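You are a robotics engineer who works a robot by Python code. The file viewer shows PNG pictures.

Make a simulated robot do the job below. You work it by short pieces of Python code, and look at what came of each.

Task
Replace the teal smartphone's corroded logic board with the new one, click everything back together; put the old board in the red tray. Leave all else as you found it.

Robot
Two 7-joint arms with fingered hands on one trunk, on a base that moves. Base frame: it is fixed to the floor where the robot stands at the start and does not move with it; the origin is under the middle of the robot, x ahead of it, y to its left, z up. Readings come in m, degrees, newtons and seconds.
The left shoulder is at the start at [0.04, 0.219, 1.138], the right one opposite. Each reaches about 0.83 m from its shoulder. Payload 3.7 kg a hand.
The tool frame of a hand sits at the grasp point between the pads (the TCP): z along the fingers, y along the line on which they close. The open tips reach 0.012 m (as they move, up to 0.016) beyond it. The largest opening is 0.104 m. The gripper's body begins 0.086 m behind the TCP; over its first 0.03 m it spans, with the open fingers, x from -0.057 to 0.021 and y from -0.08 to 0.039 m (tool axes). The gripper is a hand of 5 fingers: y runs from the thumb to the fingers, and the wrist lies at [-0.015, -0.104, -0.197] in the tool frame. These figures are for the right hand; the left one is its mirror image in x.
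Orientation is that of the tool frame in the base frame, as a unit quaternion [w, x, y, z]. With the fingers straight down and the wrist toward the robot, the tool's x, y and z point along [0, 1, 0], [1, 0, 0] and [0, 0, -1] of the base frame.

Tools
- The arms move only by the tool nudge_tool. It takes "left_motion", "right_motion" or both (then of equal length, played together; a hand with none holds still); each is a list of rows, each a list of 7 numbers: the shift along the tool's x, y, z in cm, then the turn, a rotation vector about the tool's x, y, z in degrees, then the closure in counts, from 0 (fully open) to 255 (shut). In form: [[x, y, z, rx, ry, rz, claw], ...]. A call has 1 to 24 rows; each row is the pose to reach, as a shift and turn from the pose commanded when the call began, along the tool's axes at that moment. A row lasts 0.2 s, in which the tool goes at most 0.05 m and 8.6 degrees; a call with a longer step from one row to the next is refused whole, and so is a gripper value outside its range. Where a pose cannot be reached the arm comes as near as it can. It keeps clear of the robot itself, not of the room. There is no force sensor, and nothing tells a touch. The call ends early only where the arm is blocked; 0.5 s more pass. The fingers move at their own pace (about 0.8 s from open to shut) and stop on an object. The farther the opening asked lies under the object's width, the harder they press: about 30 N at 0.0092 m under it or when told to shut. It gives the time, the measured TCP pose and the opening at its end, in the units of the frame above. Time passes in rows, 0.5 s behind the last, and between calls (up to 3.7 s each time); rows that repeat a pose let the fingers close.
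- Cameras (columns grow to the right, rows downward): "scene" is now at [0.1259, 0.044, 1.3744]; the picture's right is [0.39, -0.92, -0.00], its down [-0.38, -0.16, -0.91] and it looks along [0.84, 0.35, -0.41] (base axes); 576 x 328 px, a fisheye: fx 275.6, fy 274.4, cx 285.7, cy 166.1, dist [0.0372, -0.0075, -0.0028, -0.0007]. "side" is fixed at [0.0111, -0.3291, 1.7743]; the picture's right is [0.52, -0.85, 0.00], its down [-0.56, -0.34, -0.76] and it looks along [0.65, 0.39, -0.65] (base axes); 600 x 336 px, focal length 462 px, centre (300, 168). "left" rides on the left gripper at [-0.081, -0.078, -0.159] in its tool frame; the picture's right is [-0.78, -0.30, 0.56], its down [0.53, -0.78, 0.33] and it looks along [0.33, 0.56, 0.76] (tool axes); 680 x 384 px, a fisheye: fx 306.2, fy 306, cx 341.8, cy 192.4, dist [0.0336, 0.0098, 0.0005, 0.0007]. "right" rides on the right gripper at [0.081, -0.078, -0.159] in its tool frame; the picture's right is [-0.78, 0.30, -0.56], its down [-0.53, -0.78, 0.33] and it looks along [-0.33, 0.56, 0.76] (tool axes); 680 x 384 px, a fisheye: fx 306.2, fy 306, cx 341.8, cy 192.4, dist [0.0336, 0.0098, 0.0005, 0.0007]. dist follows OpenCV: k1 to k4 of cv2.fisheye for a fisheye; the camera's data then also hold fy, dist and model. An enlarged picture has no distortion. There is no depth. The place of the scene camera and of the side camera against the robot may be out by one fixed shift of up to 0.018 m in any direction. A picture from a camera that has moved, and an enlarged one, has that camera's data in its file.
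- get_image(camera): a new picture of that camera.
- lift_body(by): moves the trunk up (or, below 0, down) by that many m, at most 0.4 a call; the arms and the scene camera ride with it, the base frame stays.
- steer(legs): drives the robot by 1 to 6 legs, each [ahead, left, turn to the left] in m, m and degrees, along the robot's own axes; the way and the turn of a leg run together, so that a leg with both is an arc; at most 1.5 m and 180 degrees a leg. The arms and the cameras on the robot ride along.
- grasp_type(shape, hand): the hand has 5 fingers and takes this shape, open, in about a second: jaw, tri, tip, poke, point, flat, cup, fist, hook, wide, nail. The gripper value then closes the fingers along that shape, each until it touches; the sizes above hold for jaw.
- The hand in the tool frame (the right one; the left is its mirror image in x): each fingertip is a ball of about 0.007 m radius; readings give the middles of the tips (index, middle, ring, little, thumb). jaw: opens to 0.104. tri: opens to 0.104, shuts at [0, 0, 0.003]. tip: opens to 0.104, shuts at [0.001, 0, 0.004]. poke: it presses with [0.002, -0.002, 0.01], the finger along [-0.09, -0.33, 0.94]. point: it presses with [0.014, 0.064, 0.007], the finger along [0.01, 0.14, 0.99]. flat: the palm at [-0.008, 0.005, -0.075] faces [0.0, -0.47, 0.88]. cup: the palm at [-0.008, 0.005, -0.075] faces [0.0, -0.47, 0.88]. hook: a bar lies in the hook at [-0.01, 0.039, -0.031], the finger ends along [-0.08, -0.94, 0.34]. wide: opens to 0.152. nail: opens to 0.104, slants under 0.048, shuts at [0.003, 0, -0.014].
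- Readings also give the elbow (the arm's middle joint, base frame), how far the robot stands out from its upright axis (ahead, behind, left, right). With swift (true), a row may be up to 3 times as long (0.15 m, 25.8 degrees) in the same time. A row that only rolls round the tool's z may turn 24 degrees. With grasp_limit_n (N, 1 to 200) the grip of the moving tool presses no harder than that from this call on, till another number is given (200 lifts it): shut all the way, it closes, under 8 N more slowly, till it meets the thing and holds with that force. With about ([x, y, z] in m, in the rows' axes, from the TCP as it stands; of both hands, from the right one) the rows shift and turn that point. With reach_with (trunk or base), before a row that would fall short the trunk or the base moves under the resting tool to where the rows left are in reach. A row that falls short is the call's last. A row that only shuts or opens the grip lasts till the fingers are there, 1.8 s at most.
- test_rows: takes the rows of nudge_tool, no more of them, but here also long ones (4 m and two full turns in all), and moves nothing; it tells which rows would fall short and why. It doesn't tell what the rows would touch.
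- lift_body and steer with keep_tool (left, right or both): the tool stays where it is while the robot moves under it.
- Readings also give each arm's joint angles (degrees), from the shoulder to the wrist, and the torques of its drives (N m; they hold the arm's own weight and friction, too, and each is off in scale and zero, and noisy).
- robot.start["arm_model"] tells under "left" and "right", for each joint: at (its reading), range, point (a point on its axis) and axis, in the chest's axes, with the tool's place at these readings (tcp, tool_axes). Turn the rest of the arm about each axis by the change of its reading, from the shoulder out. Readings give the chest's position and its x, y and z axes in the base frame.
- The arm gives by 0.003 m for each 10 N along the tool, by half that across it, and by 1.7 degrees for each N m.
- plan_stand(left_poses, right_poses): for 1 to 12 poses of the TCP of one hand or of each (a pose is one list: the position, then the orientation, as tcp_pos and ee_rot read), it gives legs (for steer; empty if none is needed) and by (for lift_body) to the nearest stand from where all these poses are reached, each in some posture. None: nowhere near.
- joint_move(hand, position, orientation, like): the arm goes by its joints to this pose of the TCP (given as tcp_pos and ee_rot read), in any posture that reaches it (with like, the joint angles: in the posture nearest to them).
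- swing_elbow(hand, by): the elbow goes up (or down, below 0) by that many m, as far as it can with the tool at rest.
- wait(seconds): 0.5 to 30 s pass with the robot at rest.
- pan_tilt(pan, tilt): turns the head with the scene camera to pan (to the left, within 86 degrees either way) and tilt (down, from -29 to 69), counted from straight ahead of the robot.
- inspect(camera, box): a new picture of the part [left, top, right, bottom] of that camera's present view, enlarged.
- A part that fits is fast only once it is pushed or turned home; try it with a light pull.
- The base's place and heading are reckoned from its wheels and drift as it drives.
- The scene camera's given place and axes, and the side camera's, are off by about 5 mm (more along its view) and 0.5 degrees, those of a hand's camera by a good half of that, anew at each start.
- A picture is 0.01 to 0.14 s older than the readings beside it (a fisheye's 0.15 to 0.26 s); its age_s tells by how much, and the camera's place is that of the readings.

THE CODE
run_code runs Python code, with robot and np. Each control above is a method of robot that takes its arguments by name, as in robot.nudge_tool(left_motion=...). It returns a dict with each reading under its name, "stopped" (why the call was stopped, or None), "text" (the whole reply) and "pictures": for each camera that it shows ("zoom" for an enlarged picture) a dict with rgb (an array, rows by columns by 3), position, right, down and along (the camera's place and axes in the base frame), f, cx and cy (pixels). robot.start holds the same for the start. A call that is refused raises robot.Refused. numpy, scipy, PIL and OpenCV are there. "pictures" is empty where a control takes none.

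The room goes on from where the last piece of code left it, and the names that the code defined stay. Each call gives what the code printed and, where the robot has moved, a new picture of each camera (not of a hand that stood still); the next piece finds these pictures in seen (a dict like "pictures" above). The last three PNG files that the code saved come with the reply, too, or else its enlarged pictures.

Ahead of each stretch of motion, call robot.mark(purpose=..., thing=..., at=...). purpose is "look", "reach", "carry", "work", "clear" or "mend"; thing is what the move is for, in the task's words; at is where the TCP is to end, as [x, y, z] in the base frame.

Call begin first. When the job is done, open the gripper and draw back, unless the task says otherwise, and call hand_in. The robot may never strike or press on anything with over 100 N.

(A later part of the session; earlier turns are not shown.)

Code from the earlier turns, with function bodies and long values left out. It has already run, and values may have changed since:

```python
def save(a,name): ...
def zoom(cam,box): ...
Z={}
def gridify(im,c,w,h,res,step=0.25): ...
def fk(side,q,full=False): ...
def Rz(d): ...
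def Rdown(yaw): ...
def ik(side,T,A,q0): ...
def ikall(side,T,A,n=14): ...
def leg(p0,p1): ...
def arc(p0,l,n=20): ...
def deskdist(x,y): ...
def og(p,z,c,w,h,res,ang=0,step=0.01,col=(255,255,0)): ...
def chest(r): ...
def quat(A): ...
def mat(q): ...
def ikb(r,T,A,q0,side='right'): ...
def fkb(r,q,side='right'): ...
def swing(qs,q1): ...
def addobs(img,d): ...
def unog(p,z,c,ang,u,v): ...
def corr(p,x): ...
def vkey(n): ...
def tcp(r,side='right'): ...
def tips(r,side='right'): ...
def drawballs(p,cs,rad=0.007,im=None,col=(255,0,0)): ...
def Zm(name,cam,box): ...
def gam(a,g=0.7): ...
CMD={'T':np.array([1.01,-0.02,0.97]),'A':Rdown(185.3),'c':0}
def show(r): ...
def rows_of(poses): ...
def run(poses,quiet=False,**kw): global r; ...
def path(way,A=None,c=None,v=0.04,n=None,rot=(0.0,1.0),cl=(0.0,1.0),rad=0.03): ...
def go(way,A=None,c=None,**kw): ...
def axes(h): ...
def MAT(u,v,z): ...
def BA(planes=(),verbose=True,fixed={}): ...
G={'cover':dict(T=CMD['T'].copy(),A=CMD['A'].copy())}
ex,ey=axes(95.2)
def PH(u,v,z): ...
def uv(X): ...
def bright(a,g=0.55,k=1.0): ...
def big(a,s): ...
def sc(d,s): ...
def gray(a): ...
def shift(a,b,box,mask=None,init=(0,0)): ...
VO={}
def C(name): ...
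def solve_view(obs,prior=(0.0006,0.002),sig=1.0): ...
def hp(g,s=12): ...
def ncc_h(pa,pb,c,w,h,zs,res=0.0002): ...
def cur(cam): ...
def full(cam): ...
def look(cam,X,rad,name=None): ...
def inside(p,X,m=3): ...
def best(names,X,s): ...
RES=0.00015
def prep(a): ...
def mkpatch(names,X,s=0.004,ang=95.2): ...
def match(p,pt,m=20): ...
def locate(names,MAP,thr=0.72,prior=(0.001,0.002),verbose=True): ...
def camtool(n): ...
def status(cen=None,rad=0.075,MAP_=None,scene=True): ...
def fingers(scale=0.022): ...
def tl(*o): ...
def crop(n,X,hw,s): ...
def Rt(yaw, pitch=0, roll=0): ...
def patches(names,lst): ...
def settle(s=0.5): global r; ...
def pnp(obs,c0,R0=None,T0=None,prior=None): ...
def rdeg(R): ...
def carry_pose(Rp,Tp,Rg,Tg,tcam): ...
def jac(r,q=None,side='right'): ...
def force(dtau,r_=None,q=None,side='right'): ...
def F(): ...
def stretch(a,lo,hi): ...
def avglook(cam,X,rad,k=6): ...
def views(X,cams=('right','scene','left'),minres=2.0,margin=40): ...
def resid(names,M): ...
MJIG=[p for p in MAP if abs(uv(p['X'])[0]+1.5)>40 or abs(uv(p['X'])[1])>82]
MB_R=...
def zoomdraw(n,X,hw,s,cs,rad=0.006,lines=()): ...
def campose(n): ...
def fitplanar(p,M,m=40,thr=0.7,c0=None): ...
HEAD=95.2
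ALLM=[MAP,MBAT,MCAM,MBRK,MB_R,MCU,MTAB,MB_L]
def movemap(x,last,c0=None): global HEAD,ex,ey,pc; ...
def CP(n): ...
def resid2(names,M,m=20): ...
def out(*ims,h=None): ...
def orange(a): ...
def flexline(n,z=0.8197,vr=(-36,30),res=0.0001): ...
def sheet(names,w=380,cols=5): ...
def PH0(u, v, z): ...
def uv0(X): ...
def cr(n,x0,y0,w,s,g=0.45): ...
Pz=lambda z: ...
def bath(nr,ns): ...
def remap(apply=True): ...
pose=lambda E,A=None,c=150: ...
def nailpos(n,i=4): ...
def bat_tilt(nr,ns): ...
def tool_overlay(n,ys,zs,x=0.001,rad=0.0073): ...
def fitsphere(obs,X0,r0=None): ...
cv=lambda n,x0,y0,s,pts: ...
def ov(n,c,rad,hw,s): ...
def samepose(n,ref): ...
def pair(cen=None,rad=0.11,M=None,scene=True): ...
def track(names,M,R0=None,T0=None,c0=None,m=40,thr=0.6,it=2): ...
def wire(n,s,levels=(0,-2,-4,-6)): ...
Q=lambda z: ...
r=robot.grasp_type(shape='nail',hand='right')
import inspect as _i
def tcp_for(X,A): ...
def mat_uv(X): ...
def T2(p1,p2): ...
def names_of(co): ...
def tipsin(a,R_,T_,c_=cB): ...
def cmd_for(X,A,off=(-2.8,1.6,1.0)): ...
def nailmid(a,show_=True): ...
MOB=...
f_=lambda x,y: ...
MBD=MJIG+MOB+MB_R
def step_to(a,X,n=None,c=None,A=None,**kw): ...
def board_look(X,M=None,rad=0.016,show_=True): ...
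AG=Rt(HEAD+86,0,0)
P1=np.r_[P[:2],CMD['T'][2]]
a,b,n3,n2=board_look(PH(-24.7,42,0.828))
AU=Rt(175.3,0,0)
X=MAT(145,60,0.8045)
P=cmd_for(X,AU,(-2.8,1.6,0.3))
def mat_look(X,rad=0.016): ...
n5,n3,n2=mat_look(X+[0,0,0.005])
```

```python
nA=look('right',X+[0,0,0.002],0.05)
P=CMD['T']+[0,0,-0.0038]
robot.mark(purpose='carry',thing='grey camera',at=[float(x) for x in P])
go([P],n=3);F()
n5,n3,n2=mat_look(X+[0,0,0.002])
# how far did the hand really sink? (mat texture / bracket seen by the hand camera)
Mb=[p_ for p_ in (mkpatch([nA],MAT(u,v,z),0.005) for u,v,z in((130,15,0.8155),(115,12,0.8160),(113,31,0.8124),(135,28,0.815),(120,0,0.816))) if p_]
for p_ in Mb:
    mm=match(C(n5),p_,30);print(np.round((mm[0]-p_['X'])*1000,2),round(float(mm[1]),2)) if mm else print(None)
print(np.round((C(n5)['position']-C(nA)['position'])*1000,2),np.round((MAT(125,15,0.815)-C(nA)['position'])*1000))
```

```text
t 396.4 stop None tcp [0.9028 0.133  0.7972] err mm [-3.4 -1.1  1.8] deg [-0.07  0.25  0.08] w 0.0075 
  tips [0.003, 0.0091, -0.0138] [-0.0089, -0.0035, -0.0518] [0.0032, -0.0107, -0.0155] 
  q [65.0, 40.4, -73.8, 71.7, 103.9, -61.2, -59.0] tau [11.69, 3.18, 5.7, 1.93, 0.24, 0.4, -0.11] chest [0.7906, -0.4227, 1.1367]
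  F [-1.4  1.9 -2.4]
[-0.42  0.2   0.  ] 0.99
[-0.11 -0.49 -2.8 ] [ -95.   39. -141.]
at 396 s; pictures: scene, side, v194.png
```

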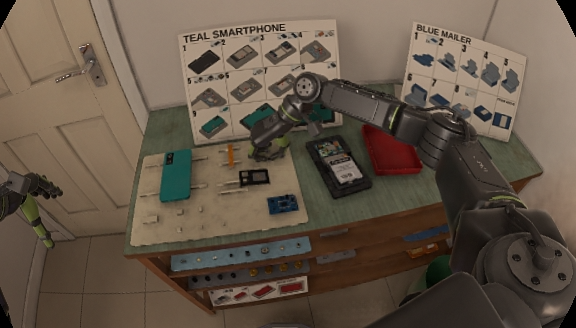

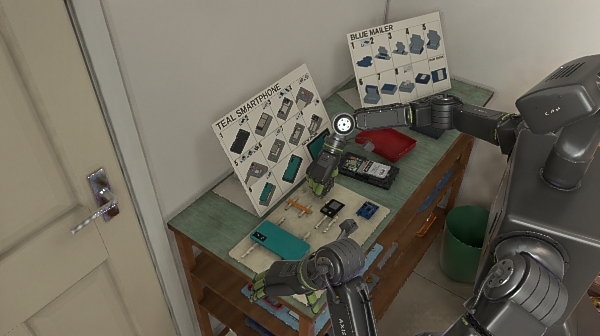

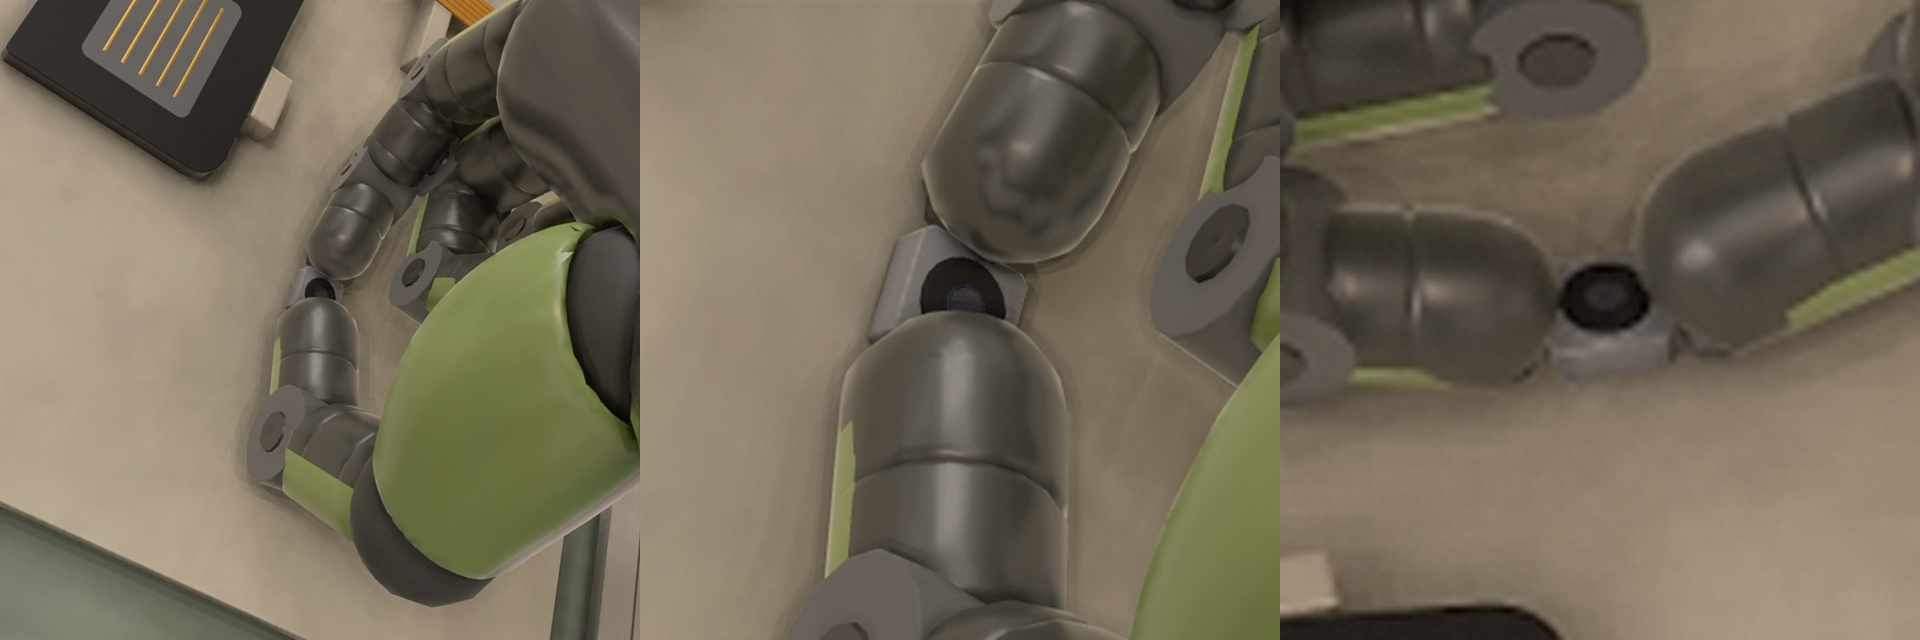

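```python
G['grey_rest']=dict(T=CMD['T'].copy(),A=AU.copy())
def release(c,thing,up=0.012):
    P0=CMD['T'].copy();A0=CMD['A'].copy()
    robot.mark(purpose='clear',thing=thing,at=[float(x) for x in P0+[0,0,up]])
    run([(P0+[0,0,0.001],A0,c),(P0+[0,0,0.001],A0,c),(P0+[0,0,0.004],A0,c),(P0+[0,0,up],A0,c)],quiet=True)
release(225,'grey camera')
AV=Rt(HEAD,0,0);X=PH(-22.6,62.2,0.8159+0.014);P=cmd_for(X,AV,(-2,2,0.3))
robot.mark(purpose='reach',thing='gold camera',at=[float(x) for x in P])
go([CMD['T']+[0,0,0.025],P+[0,0,0.018],P],AV,220,n=18,rot=(0.0,0.92),rad=0.02);F()
a,b,n3,n2=board_look(PH(-22.6,62.2,0.82),rad=0.03)
n1=look('side',PH(-30,64,0.82),0.04);n6=look('scene',MAT(145,60,0.806),0.03);out(gam(Z[n1]['rgb']),gam(Z[n6]['rgb']),h=576)
```

```text
t 401.6 stop None tcp [1.0429 0.131  0.8201] err mm [-0.7 -0.6 -1.5] deg [-0.34 -0.01  0.04] w 0.0141 
  tips [0.003, 0.0137, -0.0144] [-0.0099, -0.0042, -0.0483] [0.0024, -0.0148, -0.0143] 
  q [63.0, 63.4, -77.4, 103.6, 46.3, -56.6, 54.2] tau [9.28, 4.42, 7.08, 1.75, -0.62, 0.47, -0.01] chest [0.7908, -0.4228, 1.1351]
  F [ 0.6  8.2 -4.2]
locate right 4 patches; offset [  1.21  -0.2   -1.1    0.08   0.54 -14.71] median res 0.31
locate scene 37 patches; offset [-1.46 -0.15  3.39  1.43 -0.52  1.33] median res 0.95
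cam TCP [-19.1  61.2 822.4] cmd [-18.1  61.5 821.6]
nail mid [-21.6  60.  830.4] h 14.5 rot [ 0.73 -0.34 -0.59]
at 402 s; pictures: scene, right, side, v195.png, v196.png
```

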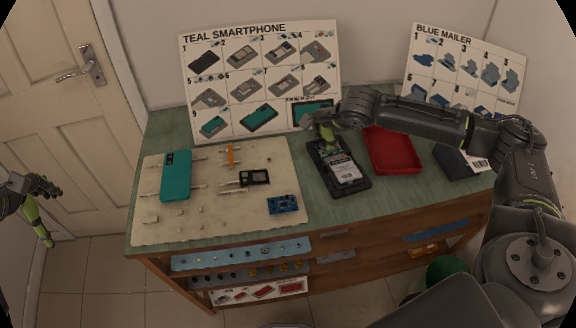

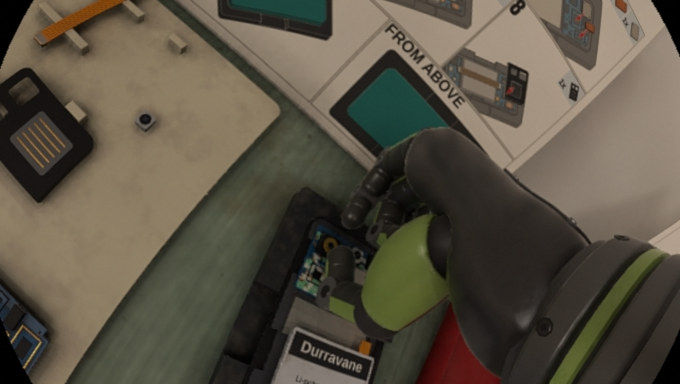

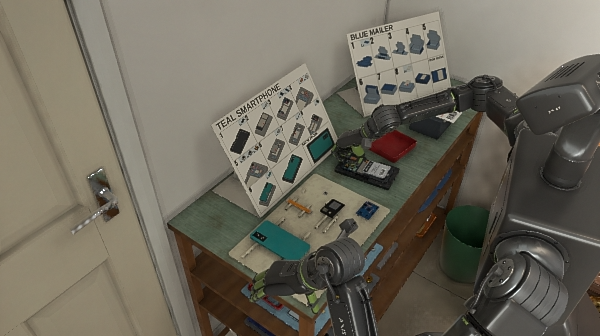

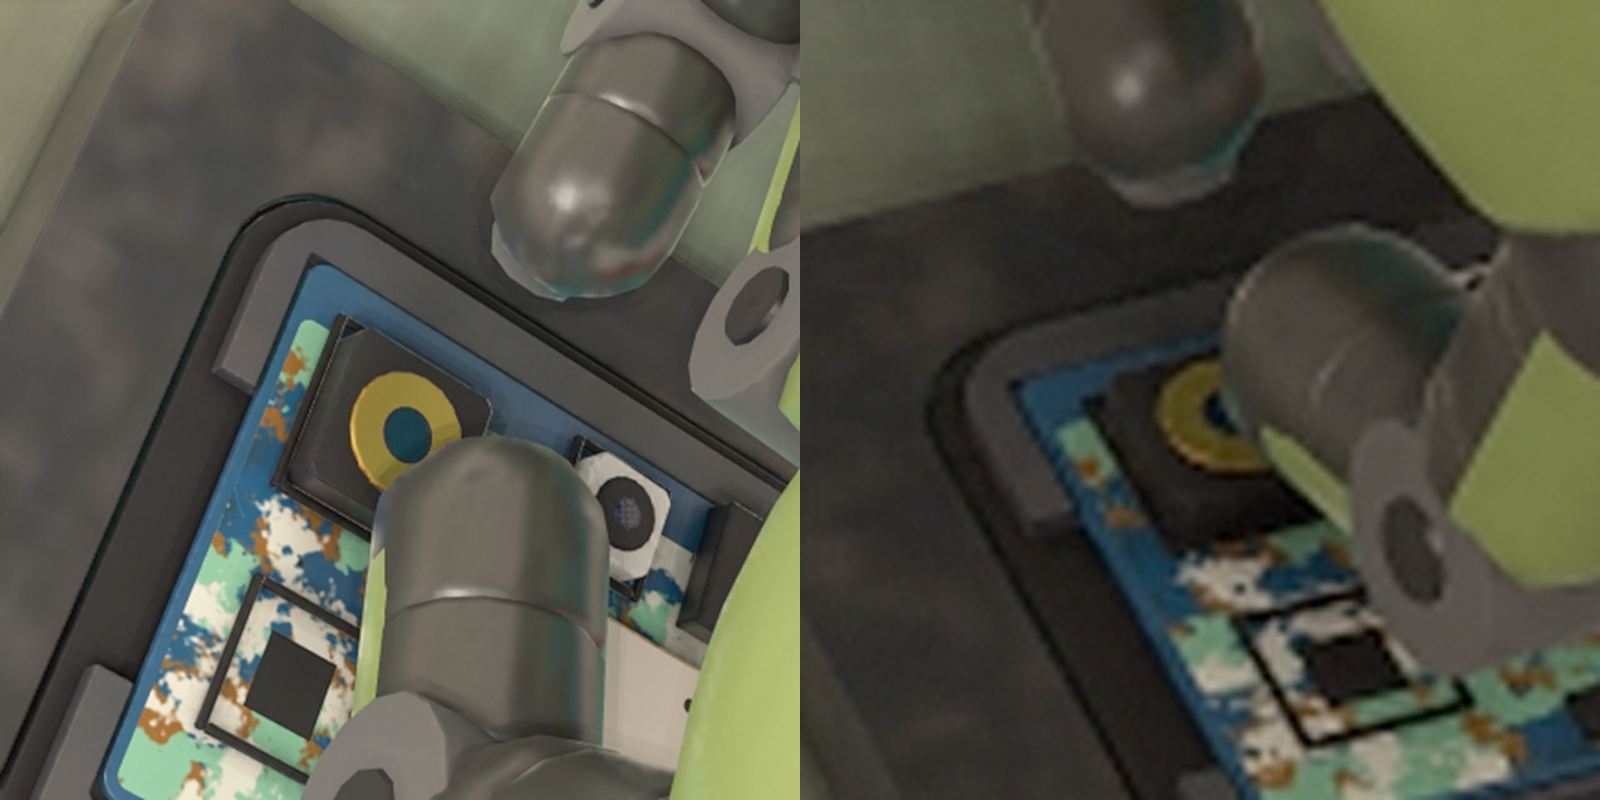

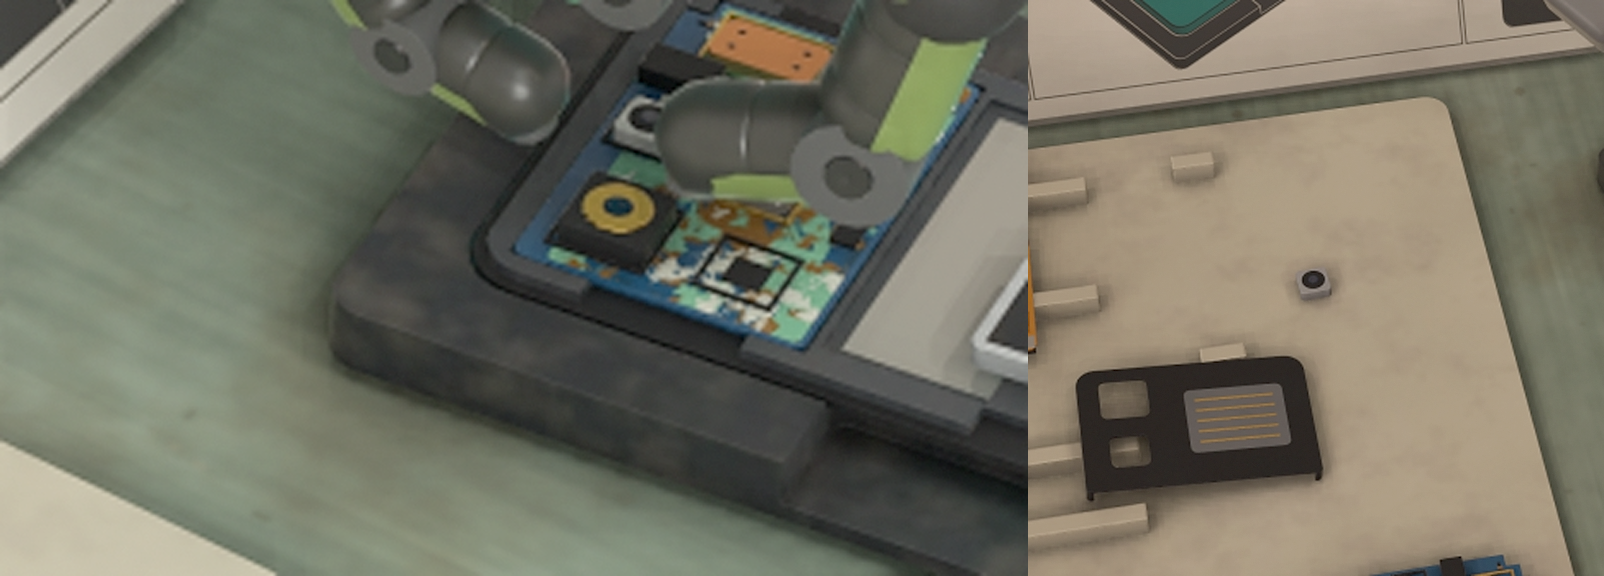

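```python
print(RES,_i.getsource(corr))
def prelocate(names,M,m=70):
    key=vkey(names[0]);VO.pop(key,None);d=[]
    for pt in M:
        n=best(names,pt['X'],pt['k']*RES*1.5+0.001)
        if n is None: continue
        mm=match(C(n),pt,m)
        if mm and mm[1]>0.6: d.append((mm[0]-pt['X'])[:2])
    if len(d)<3: print('prelocate: few');return
    d=np.array(d);cnt=[(np.linalg.norm(d-x,axis=1)<0.0012).sum() for x in d];x=d[int(np.argmax(cnt))];x=d[np.linalg.norm(d-x,axis=1)<0.0012].mean(0)
    p0=C(names[0])['position']
    for sg in(1,-1):
        VO[key]=np.r_[sg*x,0,0,0,0]
        if (C(names[0])['position']-p0)[:2]@x<0: break
    print('prelocate',max(cnt),'of',len(d),np.round(x*1000,1))
def board_look(X,M=None,rad=0.016,show_=True,scene=True):
    M=MBD if M is None else M
    a=look('right',PH(0,30,0.82),0.10);n3=look('right',X,0.035);prelocate([a,n3],M);locate([a,n3],M,0.62,prior=(0.004,0.003))
    b=look('scene',PH(0,30,0.82),0.085);n2=look('scene',X,0.03);locate([b,n2],M,0.6)
    t,A=camtool(a);print('cam TCP',uv(t),'cmd',uv(CMD['T']));nailmid(a)
    n4=look('right',X,rad)
    if show_: out(gam(Z[n4]['rgb']),big(gam(Z[n2]['rgb'])[208:368,208:368],5),h=800)
    return a,b,n4,n2
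a,b,n3,n2=board_look(PH(-22.6,62.2,0.82),rad=0.03,show_=False)
out(*[gam(og(C(n3),z,PH(-15,55,z),0.05,0.05,0.00006,HEAD,0.005)) for z in(0.8159,0.8202)])
```

```text
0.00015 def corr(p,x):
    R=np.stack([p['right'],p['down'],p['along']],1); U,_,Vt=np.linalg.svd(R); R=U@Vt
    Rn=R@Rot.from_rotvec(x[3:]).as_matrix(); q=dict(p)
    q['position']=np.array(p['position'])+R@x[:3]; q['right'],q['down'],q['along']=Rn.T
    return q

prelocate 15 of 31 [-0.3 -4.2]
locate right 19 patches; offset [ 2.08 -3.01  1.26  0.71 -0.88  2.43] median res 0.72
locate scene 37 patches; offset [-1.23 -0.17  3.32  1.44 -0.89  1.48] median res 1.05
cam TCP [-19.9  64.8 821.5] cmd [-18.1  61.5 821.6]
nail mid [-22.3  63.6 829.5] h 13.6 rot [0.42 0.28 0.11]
at 402 s; pictures: v197.png
```

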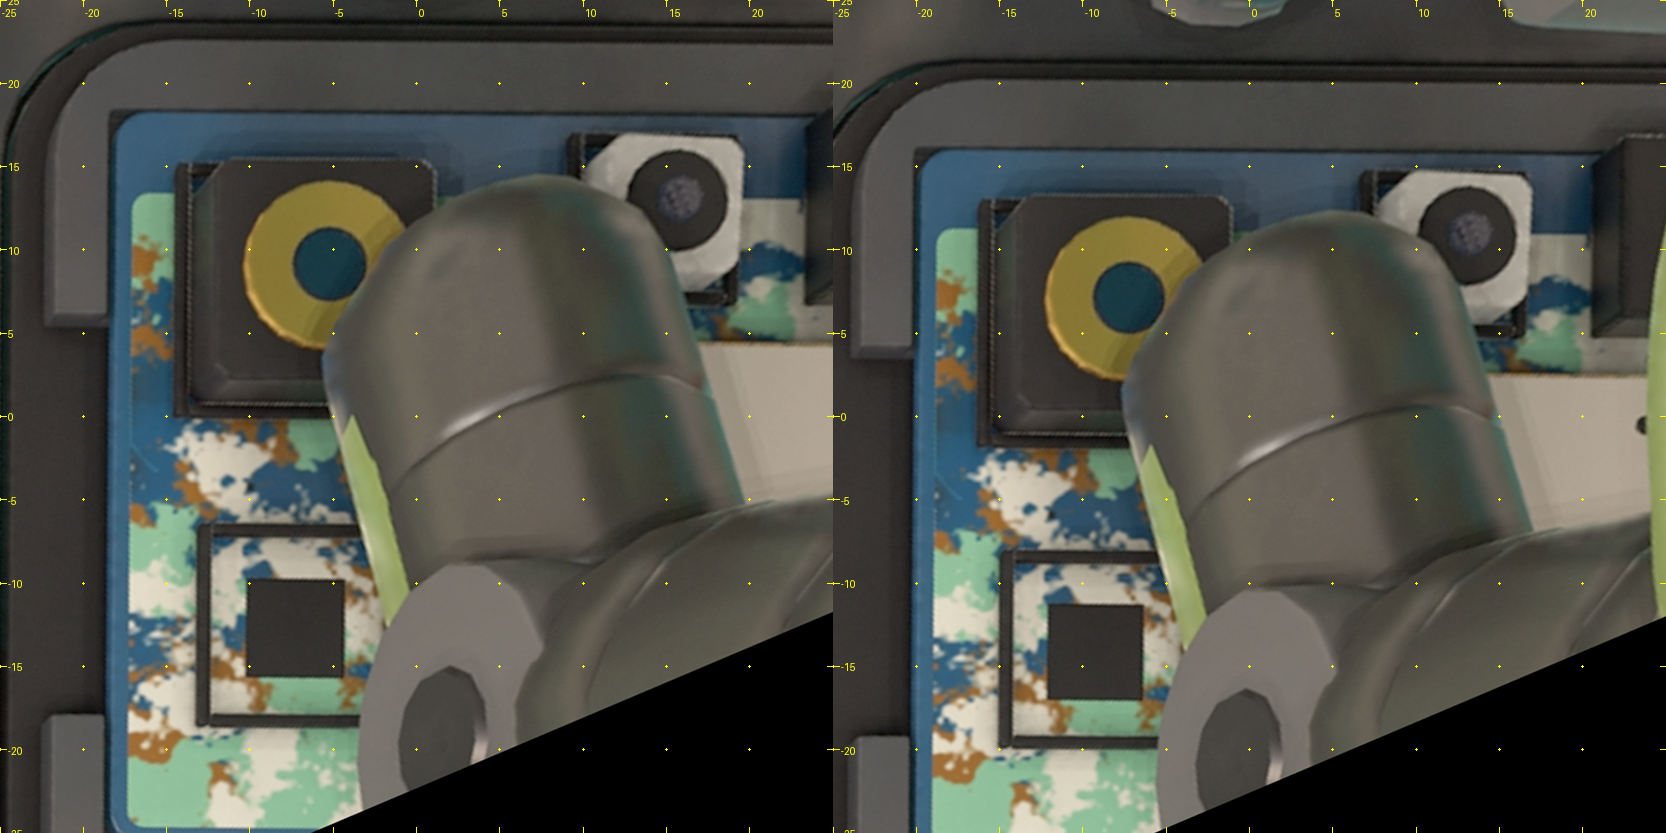

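```python
def prelocate(names,M,m=70):
    key=vkey(names[0]);VO.pop(key,None);d=[]
    for pt in M:
        n=best(names,pt['X'],pt['k']*RES*1.5+0.001)
        if n is None: continue
        mm=match(C(n),pt,m)
        if mm and mm[1]>0.6: d.append((mm[0]-pt['X'])[:2])
    if len(d)<3: print('prelocate: few');return
    d=np.array(d);cnt=[(np.linalg.norm(d-x,axis=1)<0.0012).sum() for x in d];x=d[int(np.argmax(cnt))];x=d[np.linalg.norm(d-x,axis=1)<0.0012].mean(0)
    p=C(names[0]);VO[key]=np.r_[np.stack([p['right'],p['down'],p['along']])@np.r_[-x,0],0,0,0]
MOB2=patches([look('right',PH(-20,50,0.816),0.04)],[(u,v,0.8159,0.0025) for u,v in((-30,56),(-26,51),(-29,45),(-29,37),(-24,38),(-27,33),(-31,66))]+[(u,v,0.8159,0.004) for u,v in((-34,72),(-35,61),(-35,36),(-20,74),(-5,74))])
print(len(MOB2));ALLM.append(MOB2);MBD=MJIG+MOB+MB_R+MOB2
X=PH(-22.0,62.2,0.8159+0.0012)
robot.mark(purpose='reach',thing='gold camera',at=[float(x) for x in cmd_for(X,AV)])
step_to(a,X);F()
a,b,n3,n2=board_look(PH(-22.6,62.2,0.82),rad=0.02)
```

```text
12
t 403.0 stop None tcp [1.0442 0.1289 0.8085] err mm [ 0.2 -1.3 -0.7] deg [-0.35  0.1   0.04] w 0.0141 
  tips [0.003, 0.0137, -0.0144] [-0.0099, -0.0042, -0.0483] [0.0024, -0.0148, -0.0143] 
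  q [61.5, 63.3, -77.7, 103.1, 44.8, -55.2, 54.9] tau [10.05, 5.59, 7.39, 1.66, -0.48, 0.5, -0.07] chest [0.7907, -0.4228, 1.1351]
  F [ 0.7  6.8 -2.5]
locate right 25 patches; offset [ 0.06 -3.34  0.2   0.52  1.34  0.44] median res 0.45
locate scene 41 patches; offset [-1.29  0.15  3.7   1.86 -0.54  0.82] median res 0.74
cam TCP [-19.9  62.9 809.1] cmd [-17.8  60.1 809.2]
nail mid [-22.4  61.7 817.1] h 1.2 rot [ 0.39 -0.02 -0.04]
at 403 s; pictures: scene, right, side, v198.png
```

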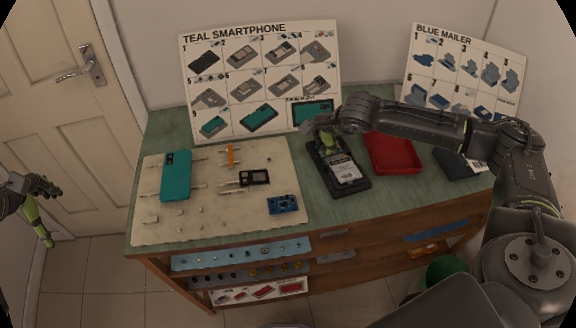

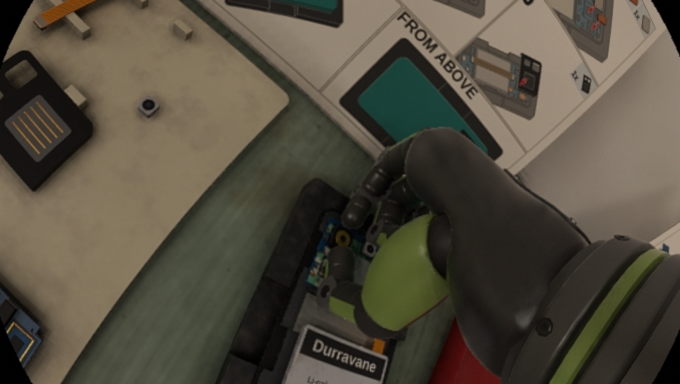

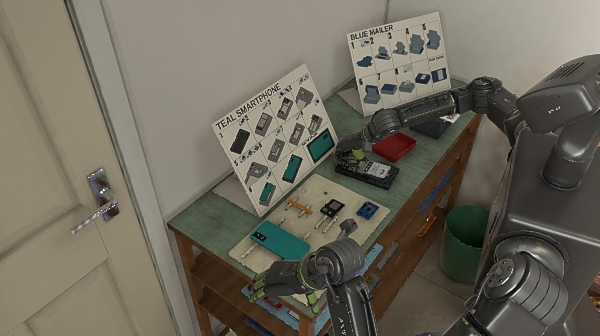

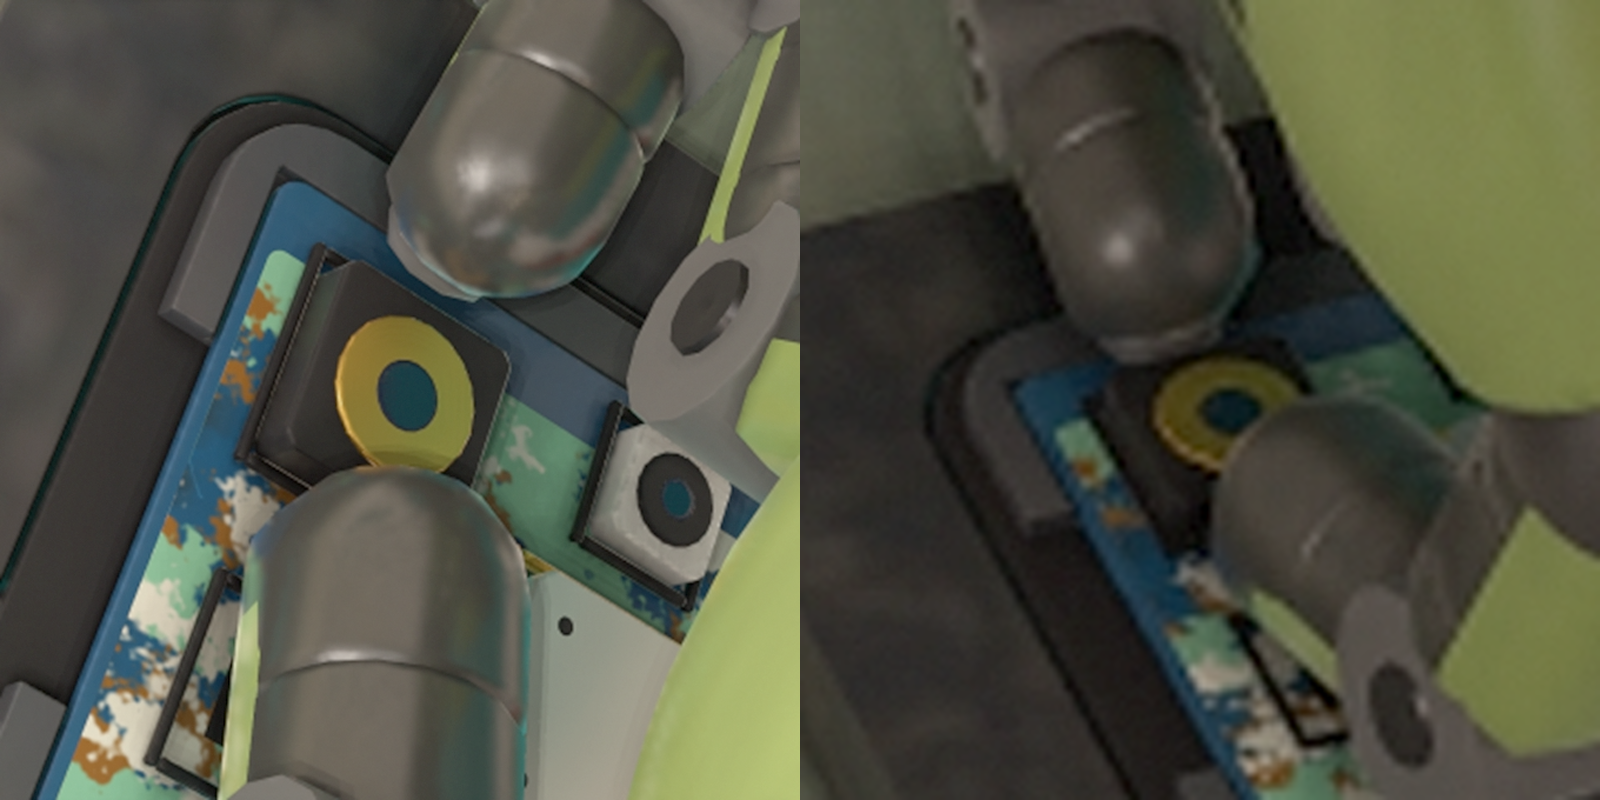

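```python
P=CMD['T']+ey*0.0004
robot.mark(purpose='reach',thing='gold camera',at=[float(x) for x in P])
run([(P,AV,220),(P,AV,243)],grasp_limit_n=4);F()
G['gold']=dict(T=CMD['T'].copy(),A=AV.copy(),cam=camtool(a),img=(n3,n2))
if 0.007<r['right_gripper_width']<0.0115:
    P=P+[0,0,0.010]
    robot.mark(purpose='work',thing='gold camera',at=[float(x) for x in P])
    go([P],n=6);F()
a,b,n3,n2=board_look(PH(-22.6,62.2,0.826),rad=0.02)
```

```text
t 404.0 stop None tcp [1.0429 0.1294 0.8109] err mm [-1.1 -1.2  1.7] deg [-0.35  0.1   0.04] w 0.0102 
  tips [0.0033, 0.0121, -0.0139] [-0.0085, -0.0033, -0.0511] [0.0017, -0.0139, -0.0162] 
  q [61.5, 63.1, -77.7, 103.1, 44.7, -55.4, 55.1] tau [9.46, 4.8, 7.19, 2.01, -0.57, 0.41, -0.01] chest [0.7908, -0.4228, 1.1351]
  F [ 0.7  7.3 -3.4]
t 405.9 stop None tcp [1.0415 0.1298 0.8182] err mm [-2.5 -0.8 -1. ] deg [-0.35  0.1   0.04] w 0.0096 
  tips [0.0028, 0.0111, -0.0143] [-0.0093, -0.004, -0.0542] [0.0028, -0.0128, -0.0143] 
  q [62.4, 63.5, -77.1, 103.9, 45.9, -56.6, 54.4] tau [9.93, 5.58, 7.48, 1.92, -0.57, 0.36, 0.01] chest [0.7908, -0.4228, 1.1351]
  F [ 1.1  6.4 -1.8]
locate right 27 patches; offset [ 0.87 -2.87  2.1  -4.64 -0.22 -3.49] median res 0.83
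locate scene 47 patches; offset [-1.47 -0.47  2.82  1.09 -0.46  1.4 ] median res 0.97
cam TCP [-20.5  63.4 818.9] cmd [-17.8  60.5 819.2]
nail mid [-23.   62.2 826.9] h 11.0 rot [ 0.84 -0.15 -0.04]
at 406 s; pictures: scene, right, side, v199.png
```

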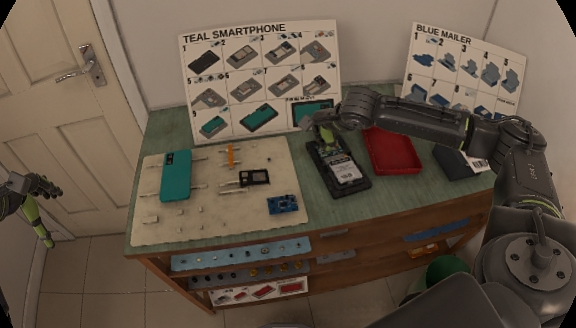

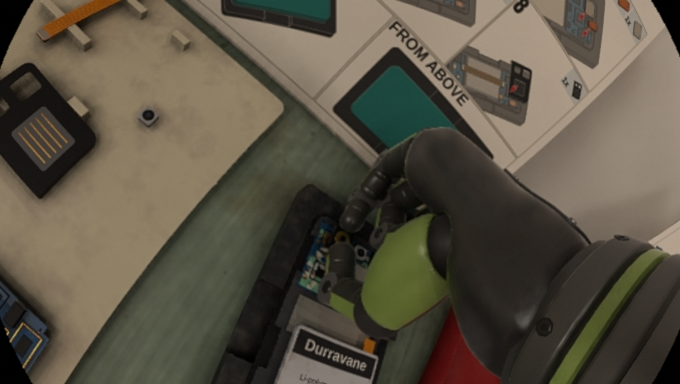

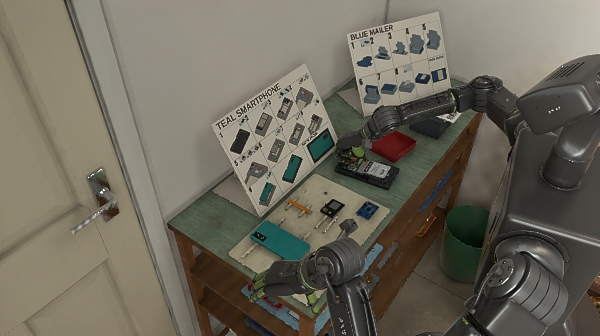

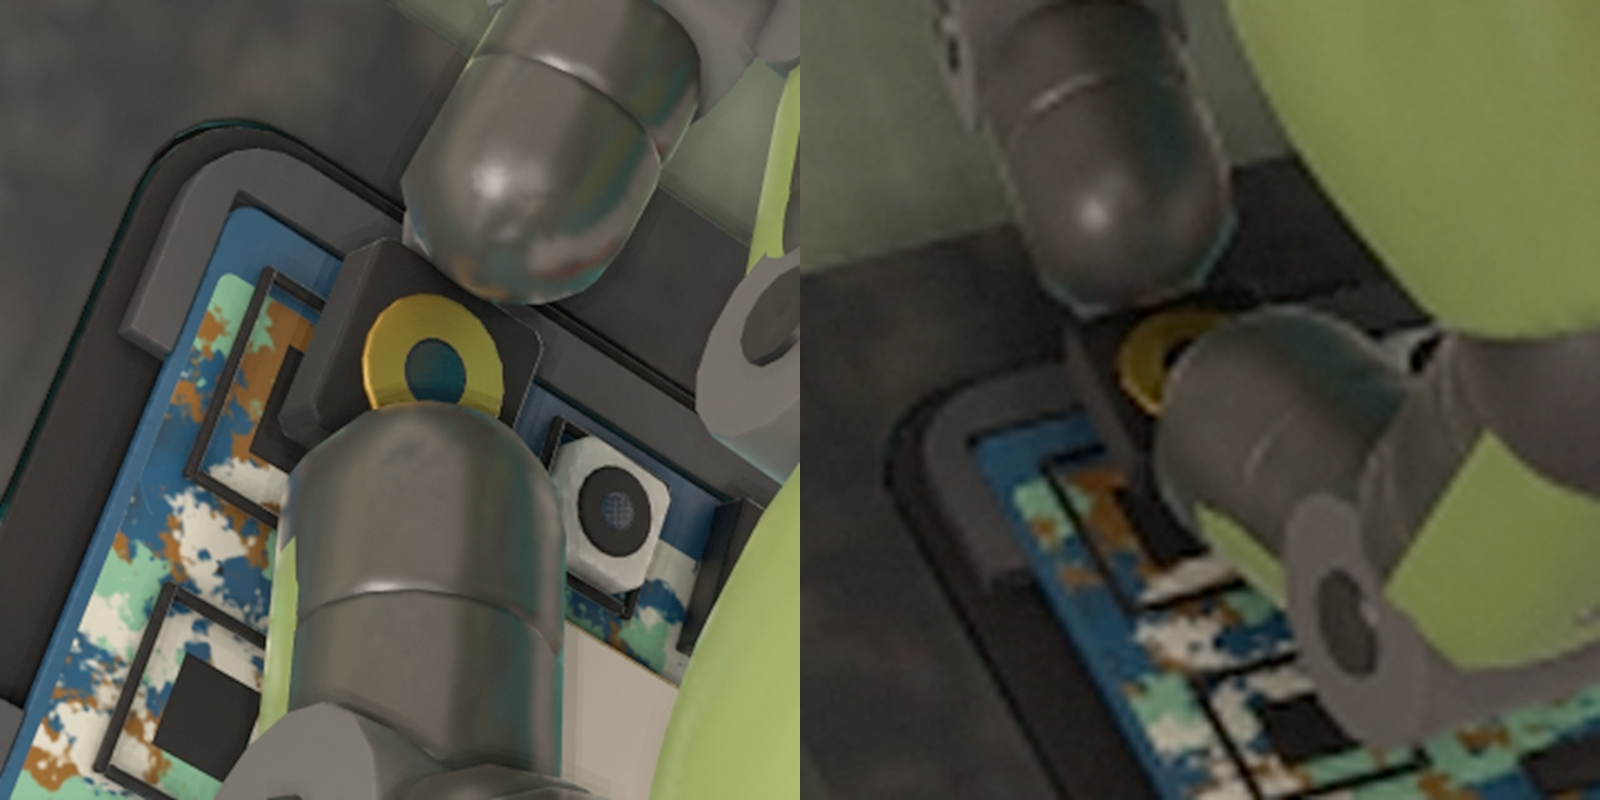

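```python
G['gold2']=dict(T=CMD['T'].copy(),A=AV.copy(),cam=camtool(a),img=(n3,n2))
AW=Rt(85.3,0,0)
def park(X,A,thing,hn,off,press=0.0009,n=13):
    P=cmd_for(X+[0,0,hn-press],A,off)
    robot.mark(purpose='carry',thing=thing,at=[float(x) for x in P])
    ps=path([CMD['T']+[0,0,0.012],P+[0,0,0.035],P+[0,0,0.004]],A,n=n,rad=0.02,rot=(0,0.85))
    run(ps+[(P+[0,0,0.002],A,CMD['c']),(P+[0,0,0.0007],A,CMD['c']),(P,A,CMD['c'])]);F()
X=MAT(162,-12,0.8045)
park(X,AW,'gold camera',0.0012,(-2,2.8,0.0))
n5,n3,n2=mat_look(X+[0,0,0.002],0.02)
```

```text
t 409.3 stop None tcp [0.9195 0.0566 0.7995] err mm [-0.7 -1.6  2.7] deg [-0.22  0.12  0.11] w 0.0097 
  tips [0.0028, 0.0111, -0.0143] [-0.0093, -0.004, -0.0542] [0.0028, -0.0128, -0.0143] 
  q [57.5, 48.3, -79.6, 118.0, 28.0, -81.4, 83.2] tau [9.46, 2.92, 5.89, 2.56, -0.71, 0.12, -0.09] chest [0.7898, -0.4234, 1.1371]
  F [ 0.2  5.7 -2.6]
at 409 s; pictures: scene, right, side, v200.png
```

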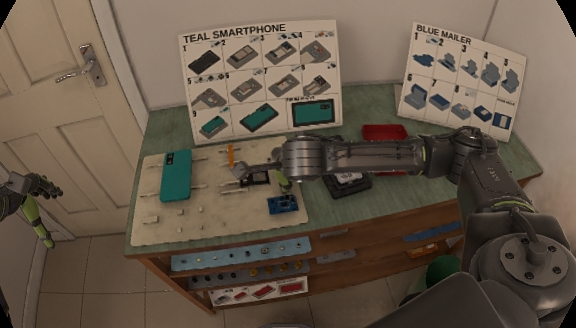

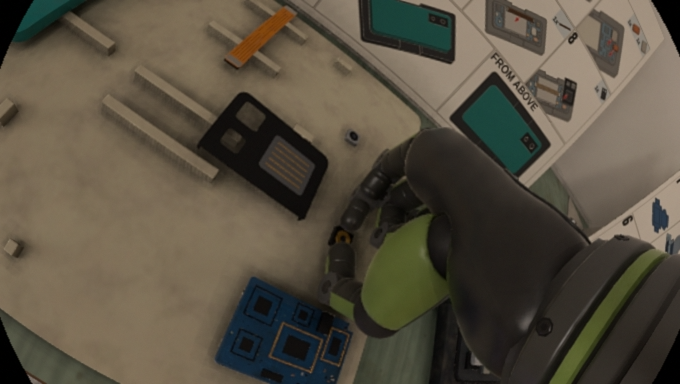

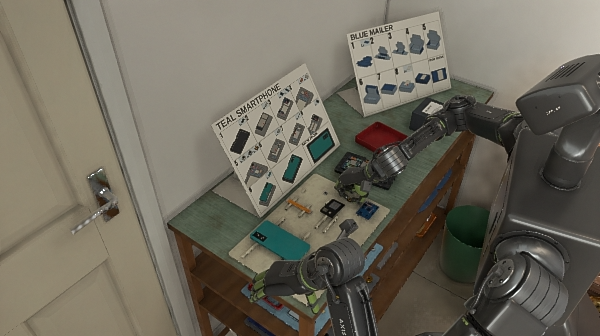

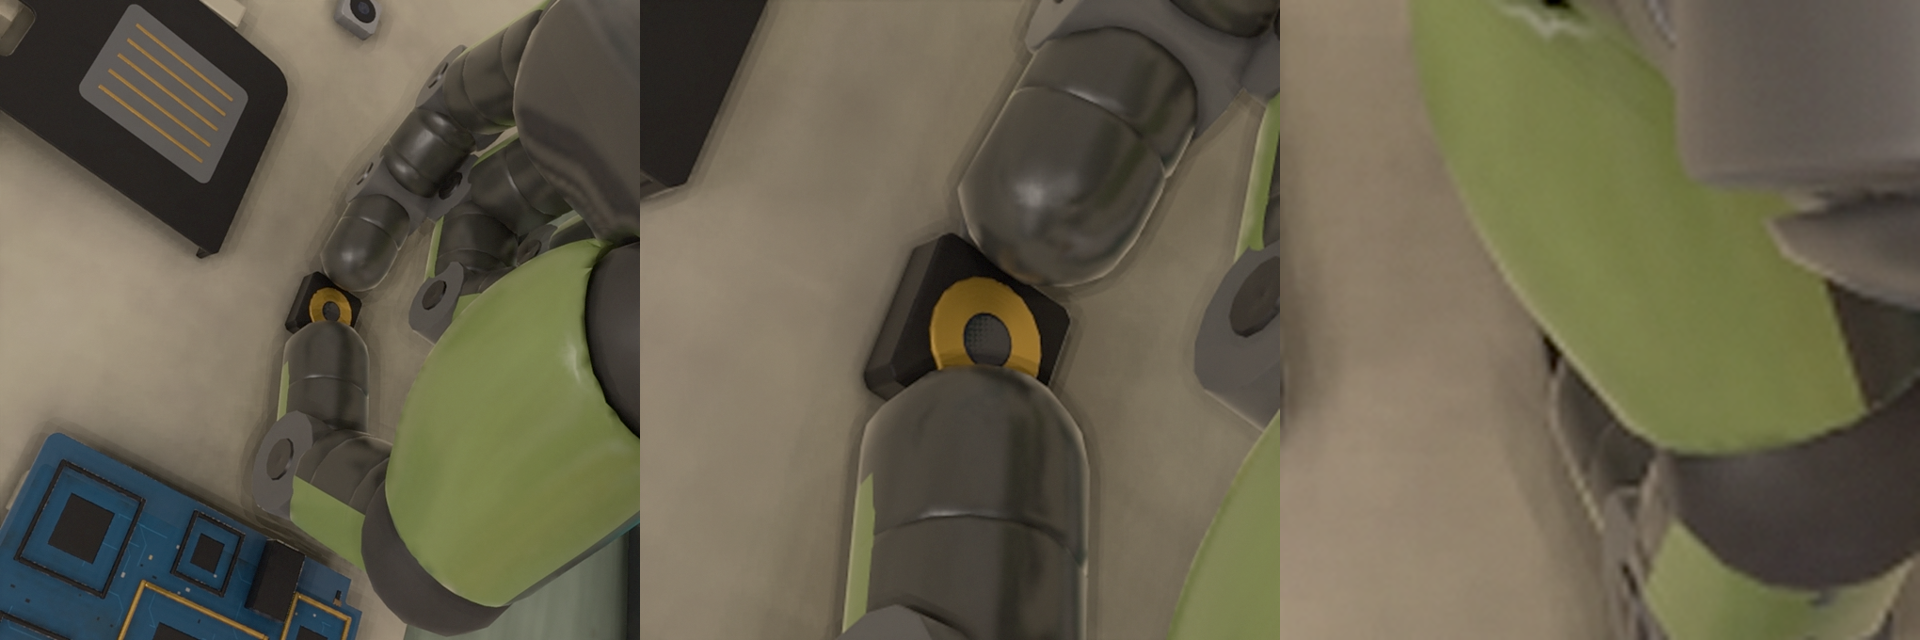

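```python
G['gold_rest']=dict(T=CMD['T'].copy(),A=AW.copy(),img=(n5,n3))
NBIMG=[avglook('right',np.array([0.905,-0.009,0.8135]),0.045,3)]
def release(c,thing,up=0.012,dz=0.0):
    P0=CMD['T'].copy();A0=CMD['A'].copy()
    robot.mark(purpose='clear',thing=thing,at=[float(x) for x in P0+[0,0,up]])
    run([(P0+[0,0,dz],A0,c),(P0+[0,0,dz],A0,c),(P0+[0,0,0.004],A0,c),(P0+[0,0,up],A0,c)],quiet=True)
release(217,'gold camera',dz=-0.0005)
X=PH(22.4,58.6,0.8159+0.012);P=cmd_for(X,AV,(-2,2.8,0.0))
robot.mark(purpose='reach',thing='copper can',at=[float(x) for x in P])
go([CMD['T']+[0,0,0.025],P+[0,0,0.016],P],AV,212,n=11,rot=(0.0,0.9),rad=0.02);F()
a,b,n3,n2=board_look(PH(22,58.6,0.818),rad=0.03)
n1=look('side',PH(10,62,0.82),0.04);n6=look('scene',MAT(155,20,0.806),0.06);out(gam(Z[n1]['rgb']),gam(Z[n6]['rgb']),h=576)
out(*[gam(og(C(n3),z,PH(15,55,z),0.05,0.05,0.00006,HEAD,0.005)) for z in(0.8159,0.8187)])
```

```text
t 413.8 stop None tcp [1.0867 0.1282 0.8197] err mm [-2.1 -1.6 -0.2] deg [-0.58  0.21  0.15] w 0.0164 
  tips [0.0025, 0.016, -0.0128] [-0.0082, -0.0042, -0.046] [0.0033, -0.0156, -0.0149] 
  q [62.0, 68.9, -77.1, 101.9, 50.7, -51.2, 48.2] tau [9.14, 6.35, 7.2, 2.05, -0.45, 0.53, -0.06] chest [0.7904, -0.4228, 1.1368]
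  F [ 1.   6.9 -3.2]
locate right 43 patches; offset [ 1.79 -2.6   1.88 -1.85  4.13  5.91] median res 1.04
locate scene 49 patches; offset [-0.94  0.24  3.04  2.07 -1.11  1.1 ] median res 0.90
cam TCP [ 25.2  60.1 820.8] cmd [ 26.9  57.1 819.9]
nail mid [ 22.7  58.9 828.8] h 12.9 rot [0.31 0.28 0.4 ]
at 414 s; pictures: scene, right, side, v201.png, v202.png, v203.png
```

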